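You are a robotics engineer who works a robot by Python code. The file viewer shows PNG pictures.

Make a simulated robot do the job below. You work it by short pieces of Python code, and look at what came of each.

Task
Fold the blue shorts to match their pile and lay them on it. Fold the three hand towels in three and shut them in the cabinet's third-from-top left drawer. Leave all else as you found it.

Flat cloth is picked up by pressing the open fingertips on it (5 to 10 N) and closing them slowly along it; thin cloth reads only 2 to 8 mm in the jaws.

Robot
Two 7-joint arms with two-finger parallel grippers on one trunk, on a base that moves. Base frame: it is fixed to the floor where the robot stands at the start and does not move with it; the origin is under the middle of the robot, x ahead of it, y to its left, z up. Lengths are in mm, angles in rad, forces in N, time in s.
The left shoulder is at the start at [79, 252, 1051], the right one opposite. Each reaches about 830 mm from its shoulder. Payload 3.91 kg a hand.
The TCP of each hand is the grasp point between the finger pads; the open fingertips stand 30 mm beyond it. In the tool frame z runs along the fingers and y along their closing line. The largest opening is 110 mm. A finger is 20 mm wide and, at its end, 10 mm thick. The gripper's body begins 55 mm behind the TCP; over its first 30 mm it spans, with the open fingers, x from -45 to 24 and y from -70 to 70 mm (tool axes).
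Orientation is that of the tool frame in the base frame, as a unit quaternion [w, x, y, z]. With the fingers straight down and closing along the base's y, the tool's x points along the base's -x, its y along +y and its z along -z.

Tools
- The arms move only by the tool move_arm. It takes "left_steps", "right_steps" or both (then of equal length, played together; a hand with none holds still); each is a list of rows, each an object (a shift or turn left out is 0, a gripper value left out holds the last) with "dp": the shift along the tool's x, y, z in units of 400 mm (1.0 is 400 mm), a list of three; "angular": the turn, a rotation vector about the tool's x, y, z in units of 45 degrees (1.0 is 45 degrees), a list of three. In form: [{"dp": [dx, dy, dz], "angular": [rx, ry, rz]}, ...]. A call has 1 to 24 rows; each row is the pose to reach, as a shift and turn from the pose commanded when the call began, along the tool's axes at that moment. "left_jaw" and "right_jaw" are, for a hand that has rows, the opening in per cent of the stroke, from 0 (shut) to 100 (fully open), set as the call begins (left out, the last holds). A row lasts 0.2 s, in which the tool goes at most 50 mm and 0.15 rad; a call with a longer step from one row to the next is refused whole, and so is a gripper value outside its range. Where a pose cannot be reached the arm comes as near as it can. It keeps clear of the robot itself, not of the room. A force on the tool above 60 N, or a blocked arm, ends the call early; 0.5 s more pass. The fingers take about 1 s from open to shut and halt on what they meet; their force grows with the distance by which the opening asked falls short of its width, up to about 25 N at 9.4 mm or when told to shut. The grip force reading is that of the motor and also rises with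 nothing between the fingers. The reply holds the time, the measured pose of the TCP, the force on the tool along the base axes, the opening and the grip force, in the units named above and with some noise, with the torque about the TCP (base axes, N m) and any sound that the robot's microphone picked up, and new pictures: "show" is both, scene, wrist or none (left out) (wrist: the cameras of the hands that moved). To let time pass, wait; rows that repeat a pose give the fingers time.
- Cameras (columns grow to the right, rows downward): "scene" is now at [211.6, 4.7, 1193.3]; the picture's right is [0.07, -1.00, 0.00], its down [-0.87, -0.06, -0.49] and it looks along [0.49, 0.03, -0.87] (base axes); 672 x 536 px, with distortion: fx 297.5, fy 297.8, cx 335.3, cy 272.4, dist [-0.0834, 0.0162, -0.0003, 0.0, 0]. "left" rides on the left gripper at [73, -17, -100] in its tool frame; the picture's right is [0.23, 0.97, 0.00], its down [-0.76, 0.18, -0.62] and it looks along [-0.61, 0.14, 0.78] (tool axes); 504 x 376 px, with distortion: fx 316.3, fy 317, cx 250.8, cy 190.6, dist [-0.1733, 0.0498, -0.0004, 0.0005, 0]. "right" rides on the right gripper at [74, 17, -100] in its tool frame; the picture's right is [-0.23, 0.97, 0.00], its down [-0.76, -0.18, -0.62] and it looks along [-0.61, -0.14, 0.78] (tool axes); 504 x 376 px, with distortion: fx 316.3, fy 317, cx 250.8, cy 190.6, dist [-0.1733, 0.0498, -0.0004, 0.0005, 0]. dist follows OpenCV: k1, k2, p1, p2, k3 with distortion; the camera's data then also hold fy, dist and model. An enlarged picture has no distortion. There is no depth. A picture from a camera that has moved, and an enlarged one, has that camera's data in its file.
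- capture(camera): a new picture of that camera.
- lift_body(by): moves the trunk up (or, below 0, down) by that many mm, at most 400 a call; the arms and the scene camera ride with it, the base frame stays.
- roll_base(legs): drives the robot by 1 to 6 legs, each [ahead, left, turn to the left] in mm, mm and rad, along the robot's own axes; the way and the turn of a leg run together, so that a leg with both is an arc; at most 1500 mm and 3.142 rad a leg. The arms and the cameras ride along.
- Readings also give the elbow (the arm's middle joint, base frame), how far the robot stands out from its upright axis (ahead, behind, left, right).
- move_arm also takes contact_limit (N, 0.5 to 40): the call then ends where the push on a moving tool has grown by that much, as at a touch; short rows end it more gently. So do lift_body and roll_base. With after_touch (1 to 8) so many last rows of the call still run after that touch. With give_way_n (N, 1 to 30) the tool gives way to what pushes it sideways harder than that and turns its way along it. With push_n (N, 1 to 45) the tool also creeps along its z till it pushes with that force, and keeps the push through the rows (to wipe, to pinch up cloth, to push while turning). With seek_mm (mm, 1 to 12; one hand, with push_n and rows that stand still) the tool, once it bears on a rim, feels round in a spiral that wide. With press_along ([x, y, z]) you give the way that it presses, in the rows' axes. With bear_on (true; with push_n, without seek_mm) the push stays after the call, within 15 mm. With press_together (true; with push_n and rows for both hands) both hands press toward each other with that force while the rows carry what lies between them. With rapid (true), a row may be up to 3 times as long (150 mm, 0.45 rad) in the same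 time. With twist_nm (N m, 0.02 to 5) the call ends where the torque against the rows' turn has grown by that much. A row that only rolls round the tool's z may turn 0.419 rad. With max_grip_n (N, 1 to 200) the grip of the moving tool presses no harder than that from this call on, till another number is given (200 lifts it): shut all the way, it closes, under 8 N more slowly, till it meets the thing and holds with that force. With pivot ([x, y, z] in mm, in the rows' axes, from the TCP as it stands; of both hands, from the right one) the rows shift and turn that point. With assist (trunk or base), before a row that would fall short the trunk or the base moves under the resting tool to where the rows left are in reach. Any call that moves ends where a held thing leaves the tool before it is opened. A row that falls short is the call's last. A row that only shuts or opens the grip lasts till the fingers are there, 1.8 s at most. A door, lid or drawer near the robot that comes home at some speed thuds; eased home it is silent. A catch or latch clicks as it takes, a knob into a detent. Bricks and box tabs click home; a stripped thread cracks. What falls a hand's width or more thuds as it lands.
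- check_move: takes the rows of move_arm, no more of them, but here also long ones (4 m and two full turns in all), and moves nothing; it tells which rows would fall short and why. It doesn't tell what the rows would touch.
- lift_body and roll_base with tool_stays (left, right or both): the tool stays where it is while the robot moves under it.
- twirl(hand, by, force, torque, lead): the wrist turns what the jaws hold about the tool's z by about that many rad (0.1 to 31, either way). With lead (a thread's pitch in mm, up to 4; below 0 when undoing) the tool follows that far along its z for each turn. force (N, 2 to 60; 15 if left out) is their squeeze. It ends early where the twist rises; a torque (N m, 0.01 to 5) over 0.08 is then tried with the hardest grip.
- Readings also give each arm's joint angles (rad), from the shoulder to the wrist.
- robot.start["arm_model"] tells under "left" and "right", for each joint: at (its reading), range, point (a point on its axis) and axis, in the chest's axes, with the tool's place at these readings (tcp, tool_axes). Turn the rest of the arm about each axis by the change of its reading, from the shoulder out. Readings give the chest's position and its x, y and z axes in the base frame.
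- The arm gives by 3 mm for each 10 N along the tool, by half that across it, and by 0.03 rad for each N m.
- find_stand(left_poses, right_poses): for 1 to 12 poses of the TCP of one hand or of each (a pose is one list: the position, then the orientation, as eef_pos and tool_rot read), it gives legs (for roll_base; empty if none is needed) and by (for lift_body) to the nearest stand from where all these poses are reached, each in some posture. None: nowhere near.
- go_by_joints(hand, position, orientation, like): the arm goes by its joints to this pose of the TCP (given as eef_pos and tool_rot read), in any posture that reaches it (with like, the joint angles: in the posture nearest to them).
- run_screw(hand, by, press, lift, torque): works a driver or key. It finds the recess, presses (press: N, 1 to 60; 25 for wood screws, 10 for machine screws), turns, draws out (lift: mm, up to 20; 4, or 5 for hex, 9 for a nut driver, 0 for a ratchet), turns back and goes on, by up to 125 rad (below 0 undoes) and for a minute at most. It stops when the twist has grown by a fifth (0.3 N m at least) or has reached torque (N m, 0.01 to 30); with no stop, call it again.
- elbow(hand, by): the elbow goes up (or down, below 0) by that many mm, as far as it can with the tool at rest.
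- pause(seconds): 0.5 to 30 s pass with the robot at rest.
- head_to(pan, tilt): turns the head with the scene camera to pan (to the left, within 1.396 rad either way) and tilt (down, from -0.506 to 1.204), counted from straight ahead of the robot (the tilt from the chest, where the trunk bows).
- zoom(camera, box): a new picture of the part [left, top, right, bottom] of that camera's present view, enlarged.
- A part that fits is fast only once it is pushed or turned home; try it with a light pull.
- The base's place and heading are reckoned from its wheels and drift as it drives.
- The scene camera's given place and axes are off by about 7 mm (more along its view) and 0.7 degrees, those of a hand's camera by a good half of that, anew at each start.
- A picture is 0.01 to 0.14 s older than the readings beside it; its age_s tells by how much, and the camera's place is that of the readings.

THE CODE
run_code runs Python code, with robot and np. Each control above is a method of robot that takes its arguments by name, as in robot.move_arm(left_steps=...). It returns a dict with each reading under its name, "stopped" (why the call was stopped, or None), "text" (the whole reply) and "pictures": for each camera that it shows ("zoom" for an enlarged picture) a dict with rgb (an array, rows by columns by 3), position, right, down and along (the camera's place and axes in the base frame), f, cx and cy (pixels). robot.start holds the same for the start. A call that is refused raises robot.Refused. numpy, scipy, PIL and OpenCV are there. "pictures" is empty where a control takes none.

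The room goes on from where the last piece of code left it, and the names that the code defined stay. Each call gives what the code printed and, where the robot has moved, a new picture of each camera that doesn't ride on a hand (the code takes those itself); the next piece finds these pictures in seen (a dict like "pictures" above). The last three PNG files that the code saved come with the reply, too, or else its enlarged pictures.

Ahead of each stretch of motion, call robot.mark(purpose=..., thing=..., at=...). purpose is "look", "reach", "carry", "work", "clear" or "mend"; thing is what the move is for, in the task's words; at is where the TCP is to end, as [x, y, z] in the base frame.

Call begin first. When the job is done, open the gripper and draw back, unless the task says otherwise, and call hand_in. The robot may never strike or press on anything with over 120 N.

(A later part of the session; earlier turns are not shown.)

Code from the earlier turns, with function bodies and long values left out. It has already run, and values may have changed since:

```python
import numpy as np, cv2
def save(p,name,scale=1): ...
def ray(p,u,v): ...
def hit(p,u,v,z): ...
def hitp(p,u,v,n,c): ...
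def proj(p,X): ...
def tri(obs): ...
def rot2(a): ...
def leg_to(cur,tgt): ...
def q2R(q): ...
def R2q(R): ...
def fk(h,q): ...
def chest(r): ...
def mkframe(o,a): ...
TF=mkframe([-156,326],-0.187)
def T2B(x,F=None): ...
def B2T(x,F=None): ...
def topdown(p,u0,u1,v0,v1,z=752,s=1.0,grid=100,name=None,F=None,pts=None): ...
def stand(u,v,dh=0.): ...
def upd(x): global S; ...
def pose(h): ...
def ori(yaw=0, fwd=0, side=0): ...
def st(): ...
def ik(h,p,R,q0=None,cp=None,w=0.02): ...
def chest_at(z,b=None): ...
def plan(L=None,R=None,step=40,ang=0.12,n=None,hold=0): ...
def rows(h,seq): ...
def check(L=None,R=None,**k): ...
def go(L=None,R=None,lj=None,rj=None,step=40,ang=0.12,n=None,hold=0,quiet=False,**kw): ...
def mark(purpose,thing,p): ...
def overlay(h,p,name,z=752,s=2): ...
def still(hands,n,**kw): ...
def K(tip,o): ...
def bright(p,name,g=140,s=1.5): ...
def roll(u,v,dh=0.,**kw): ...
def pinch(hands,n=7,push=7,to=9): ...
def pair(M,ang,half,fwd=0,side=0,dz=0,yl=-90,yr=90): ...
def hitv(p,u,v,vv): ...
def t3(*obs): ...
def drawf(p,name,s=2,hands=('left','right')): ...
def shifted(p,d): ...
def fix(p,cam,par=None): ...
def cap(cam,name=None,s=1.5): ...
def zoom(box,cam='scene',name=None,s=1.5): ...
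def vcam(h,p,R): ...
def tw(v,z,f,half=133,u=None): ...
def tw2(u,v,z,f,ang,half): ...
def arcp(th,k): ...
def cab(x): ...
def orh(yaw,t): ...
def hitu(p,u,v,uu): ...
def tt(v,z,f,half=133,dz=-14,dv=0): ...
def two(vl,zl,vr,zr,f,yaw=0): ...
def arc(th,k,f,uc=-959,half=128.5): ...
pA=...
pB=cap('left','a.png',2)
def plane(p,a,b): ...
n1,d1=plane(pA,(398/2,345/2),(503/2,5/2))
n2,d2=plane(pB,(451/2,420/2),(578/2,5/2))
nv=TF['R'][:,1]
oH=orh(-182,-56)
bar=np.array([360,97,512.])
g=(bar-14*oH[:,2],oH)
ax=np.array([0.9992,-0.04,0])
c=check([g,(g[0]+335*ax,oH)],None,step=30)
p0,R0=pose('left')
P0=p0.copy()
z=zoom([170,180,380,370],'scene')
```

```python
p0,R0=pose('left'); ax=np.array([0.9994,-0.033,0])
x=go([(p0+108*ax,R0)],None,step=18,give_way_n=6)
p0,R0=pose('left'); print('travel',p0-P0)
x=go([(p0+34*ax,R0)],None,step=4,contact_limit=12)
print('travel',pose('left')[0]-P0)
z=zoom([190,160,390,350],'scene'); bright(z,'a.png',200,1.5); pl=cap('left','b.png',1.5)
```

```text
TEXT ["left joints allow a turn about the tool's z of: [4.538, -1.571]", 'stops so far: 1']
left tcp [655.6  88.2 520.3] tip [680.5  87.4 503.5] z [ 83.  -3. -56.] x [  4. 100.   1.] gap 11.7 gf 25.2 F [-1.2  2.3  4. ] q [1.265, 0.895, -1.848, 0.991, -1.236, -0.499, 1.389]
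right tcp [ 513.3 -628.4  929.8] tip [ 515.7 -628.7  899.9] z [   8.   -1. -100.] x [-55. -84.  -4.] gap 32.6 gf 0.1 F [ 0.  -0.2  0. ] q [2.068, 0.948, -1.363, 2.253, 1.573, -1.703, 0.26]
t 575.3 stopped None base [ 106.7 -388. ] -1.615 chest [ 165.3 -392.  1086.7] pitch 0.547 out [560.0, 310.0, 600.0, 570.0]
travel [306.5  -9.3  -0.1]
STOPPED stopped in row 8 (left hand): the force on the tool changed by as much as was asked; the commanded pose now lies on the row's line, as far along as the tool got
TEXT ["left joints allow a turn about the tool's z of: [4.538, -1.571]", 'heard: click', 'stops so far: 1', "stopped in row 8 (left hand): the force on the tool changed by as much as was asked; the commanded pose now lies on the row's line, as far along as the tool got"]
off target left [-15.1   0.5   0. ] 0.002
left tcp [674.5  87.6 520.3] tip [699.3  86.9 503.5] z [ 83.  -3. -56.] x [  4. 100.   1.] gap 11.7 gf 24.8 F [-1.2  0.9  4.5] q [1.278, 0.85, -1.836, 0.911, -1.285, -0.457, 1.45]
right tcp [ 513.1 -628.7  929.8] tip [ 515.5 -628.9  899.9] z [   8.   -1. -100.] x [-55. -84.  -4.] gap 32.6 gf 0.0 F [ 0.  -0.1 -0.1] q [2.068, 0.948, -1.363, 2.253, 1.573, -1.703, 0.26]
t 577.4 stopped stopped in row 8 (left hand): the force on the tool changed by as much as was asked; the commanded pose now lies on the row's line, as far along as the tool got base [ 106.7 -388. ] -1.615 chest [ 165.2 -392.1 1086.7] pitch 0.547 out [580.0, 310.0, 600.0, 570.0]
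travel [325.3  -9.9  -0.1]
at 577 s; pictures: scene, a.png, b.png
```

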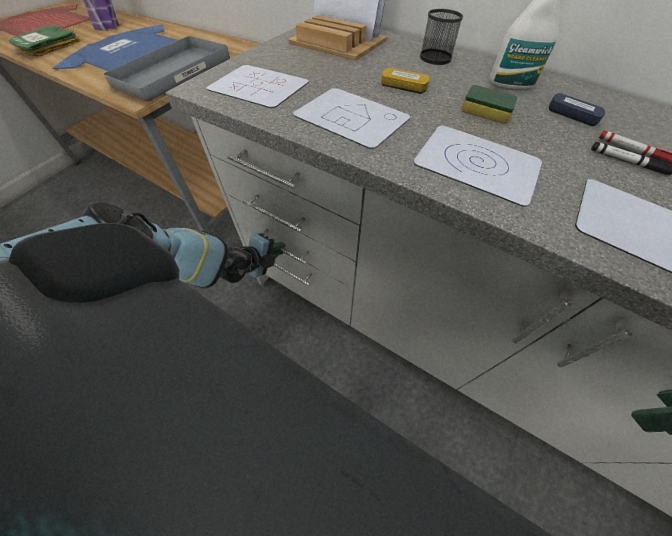

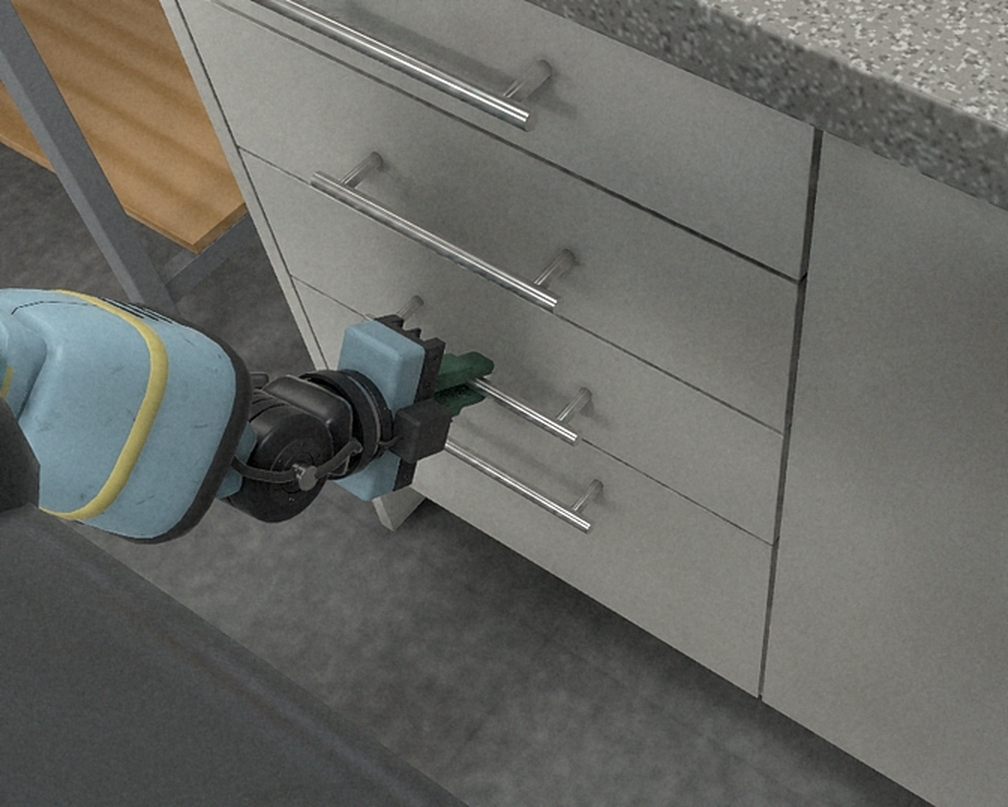

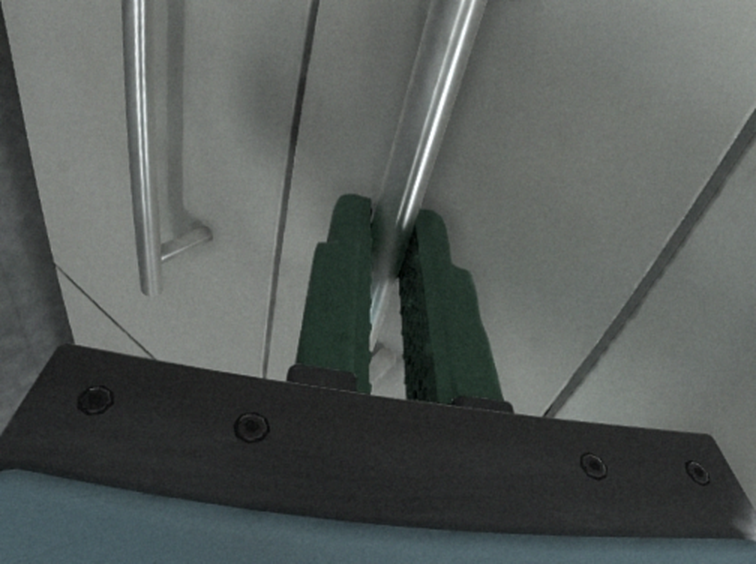

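```python
p0,R0=pose('left')
Lk=[(p0-55*R0[:,2],R0),K([545,90,610],orh(-175,-40)),K([480,70,760],orh(-160,-15))]
c=check(Lk,None,step=30)
if 'every row' in c['text']:
    mark('clear','third-from-top left drawer',Lk[-1][0])
    x=still(['left'],1,left_jaw=28)
    x=go(Lk[:1],None,step=25,quiet=True)
    pr0=pose('right')
    x=go(Lk[1:],[pr0,pr0],lj=100,rj=100,step=35)
    z=zoom([190,130,400,350],'scene'); bright(z,'a.png',200,1.5); pl=cap('left','b.png',1.5)
```

```text
rows 12 every row is in reach
TEXT ['stops so far: 1']
TEXT ["left joints allow a turn about the tool's z of: [4.363, -6.283]", 'stops so far: 1']
TEXT ["left joints allow a turn about the tool's z of: [2.443, -3.491]", "right joints allow a turn about the tool's z of: [2.618, -3.142]", 'stops so far: 1']
left tcp [472.5  68.5 788.6] tip [479.9  71.  759.6] z [ 25.   8. -97.] x [-34.  94.  -1.] gap 109.5 gf 0.0 F [-0.1  0.7 -0.3] q [1.751, 1.763, -1.628, 2.292, 1.093, -1.066, -0.51]
right tcp [ 513.8 -628.2  929.4] tip [ 516.1 -628.5  899.5] z [   8.   -1. -100.] x [-55. -84.  -3.] gap 109.5 gf 0.1 F [ 0.4 -0.2  0.1] q [2.068, 0.948, -1.363, 2.251, 1.573, -1.703, 0.26]
t 581.7 stopped None base [ 106.6 -388. ] -1.615 chest [ 165.6 -391.7 1086.4] pitch 0.548 out [480.0, 310.0, 650.0, 570.0]
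at 582 s; pictures: scene, a.png, b.png
```

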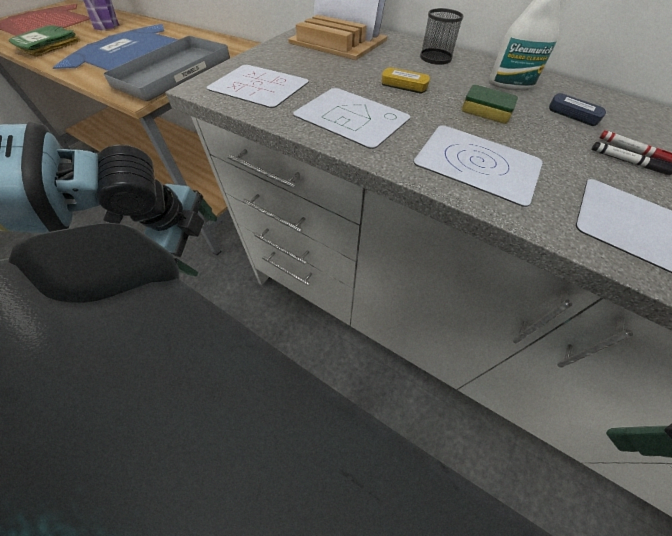

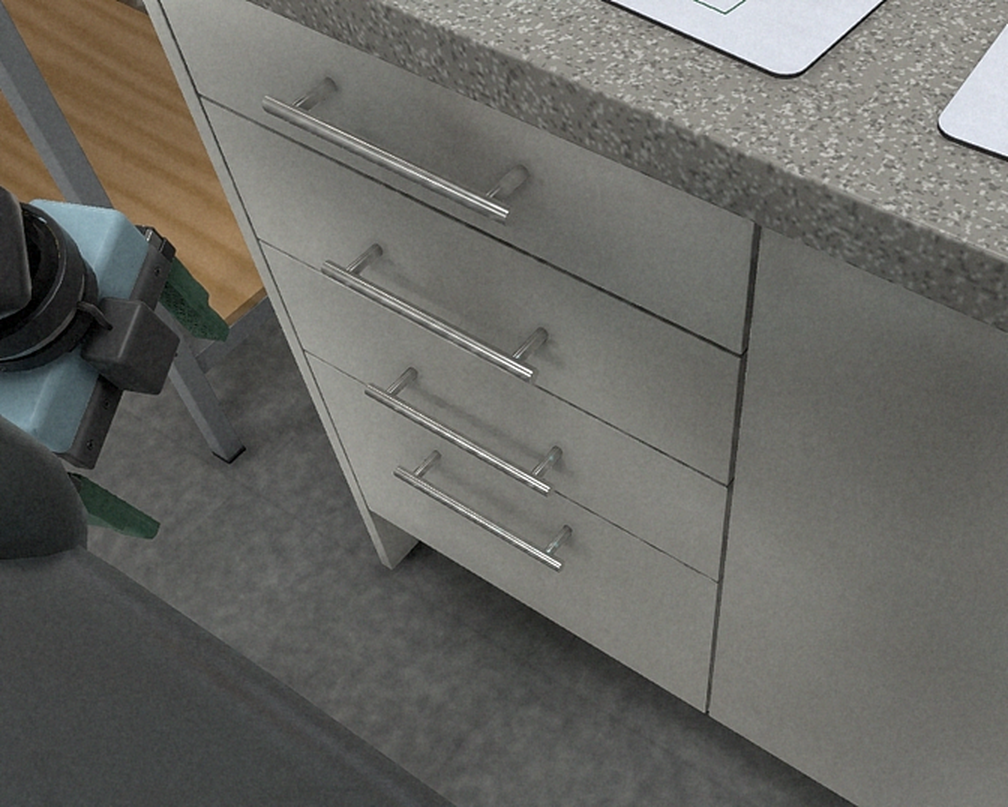

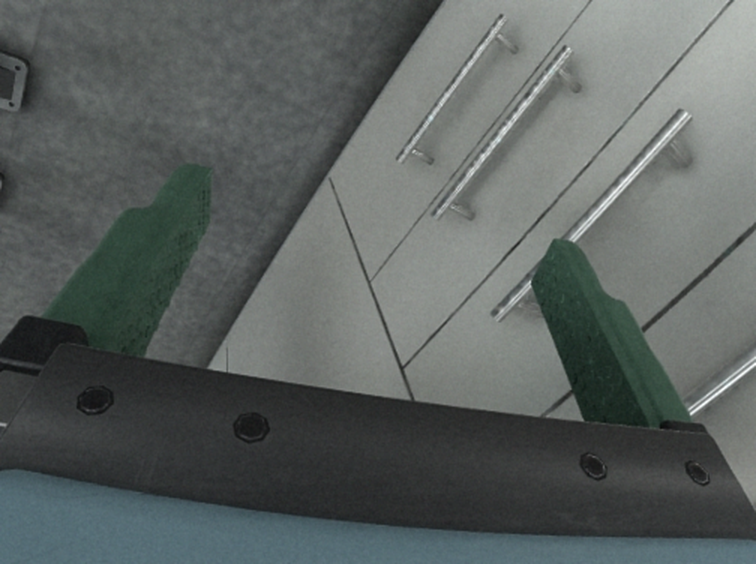

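Request:
hand_in()

```text
Handed in.
```

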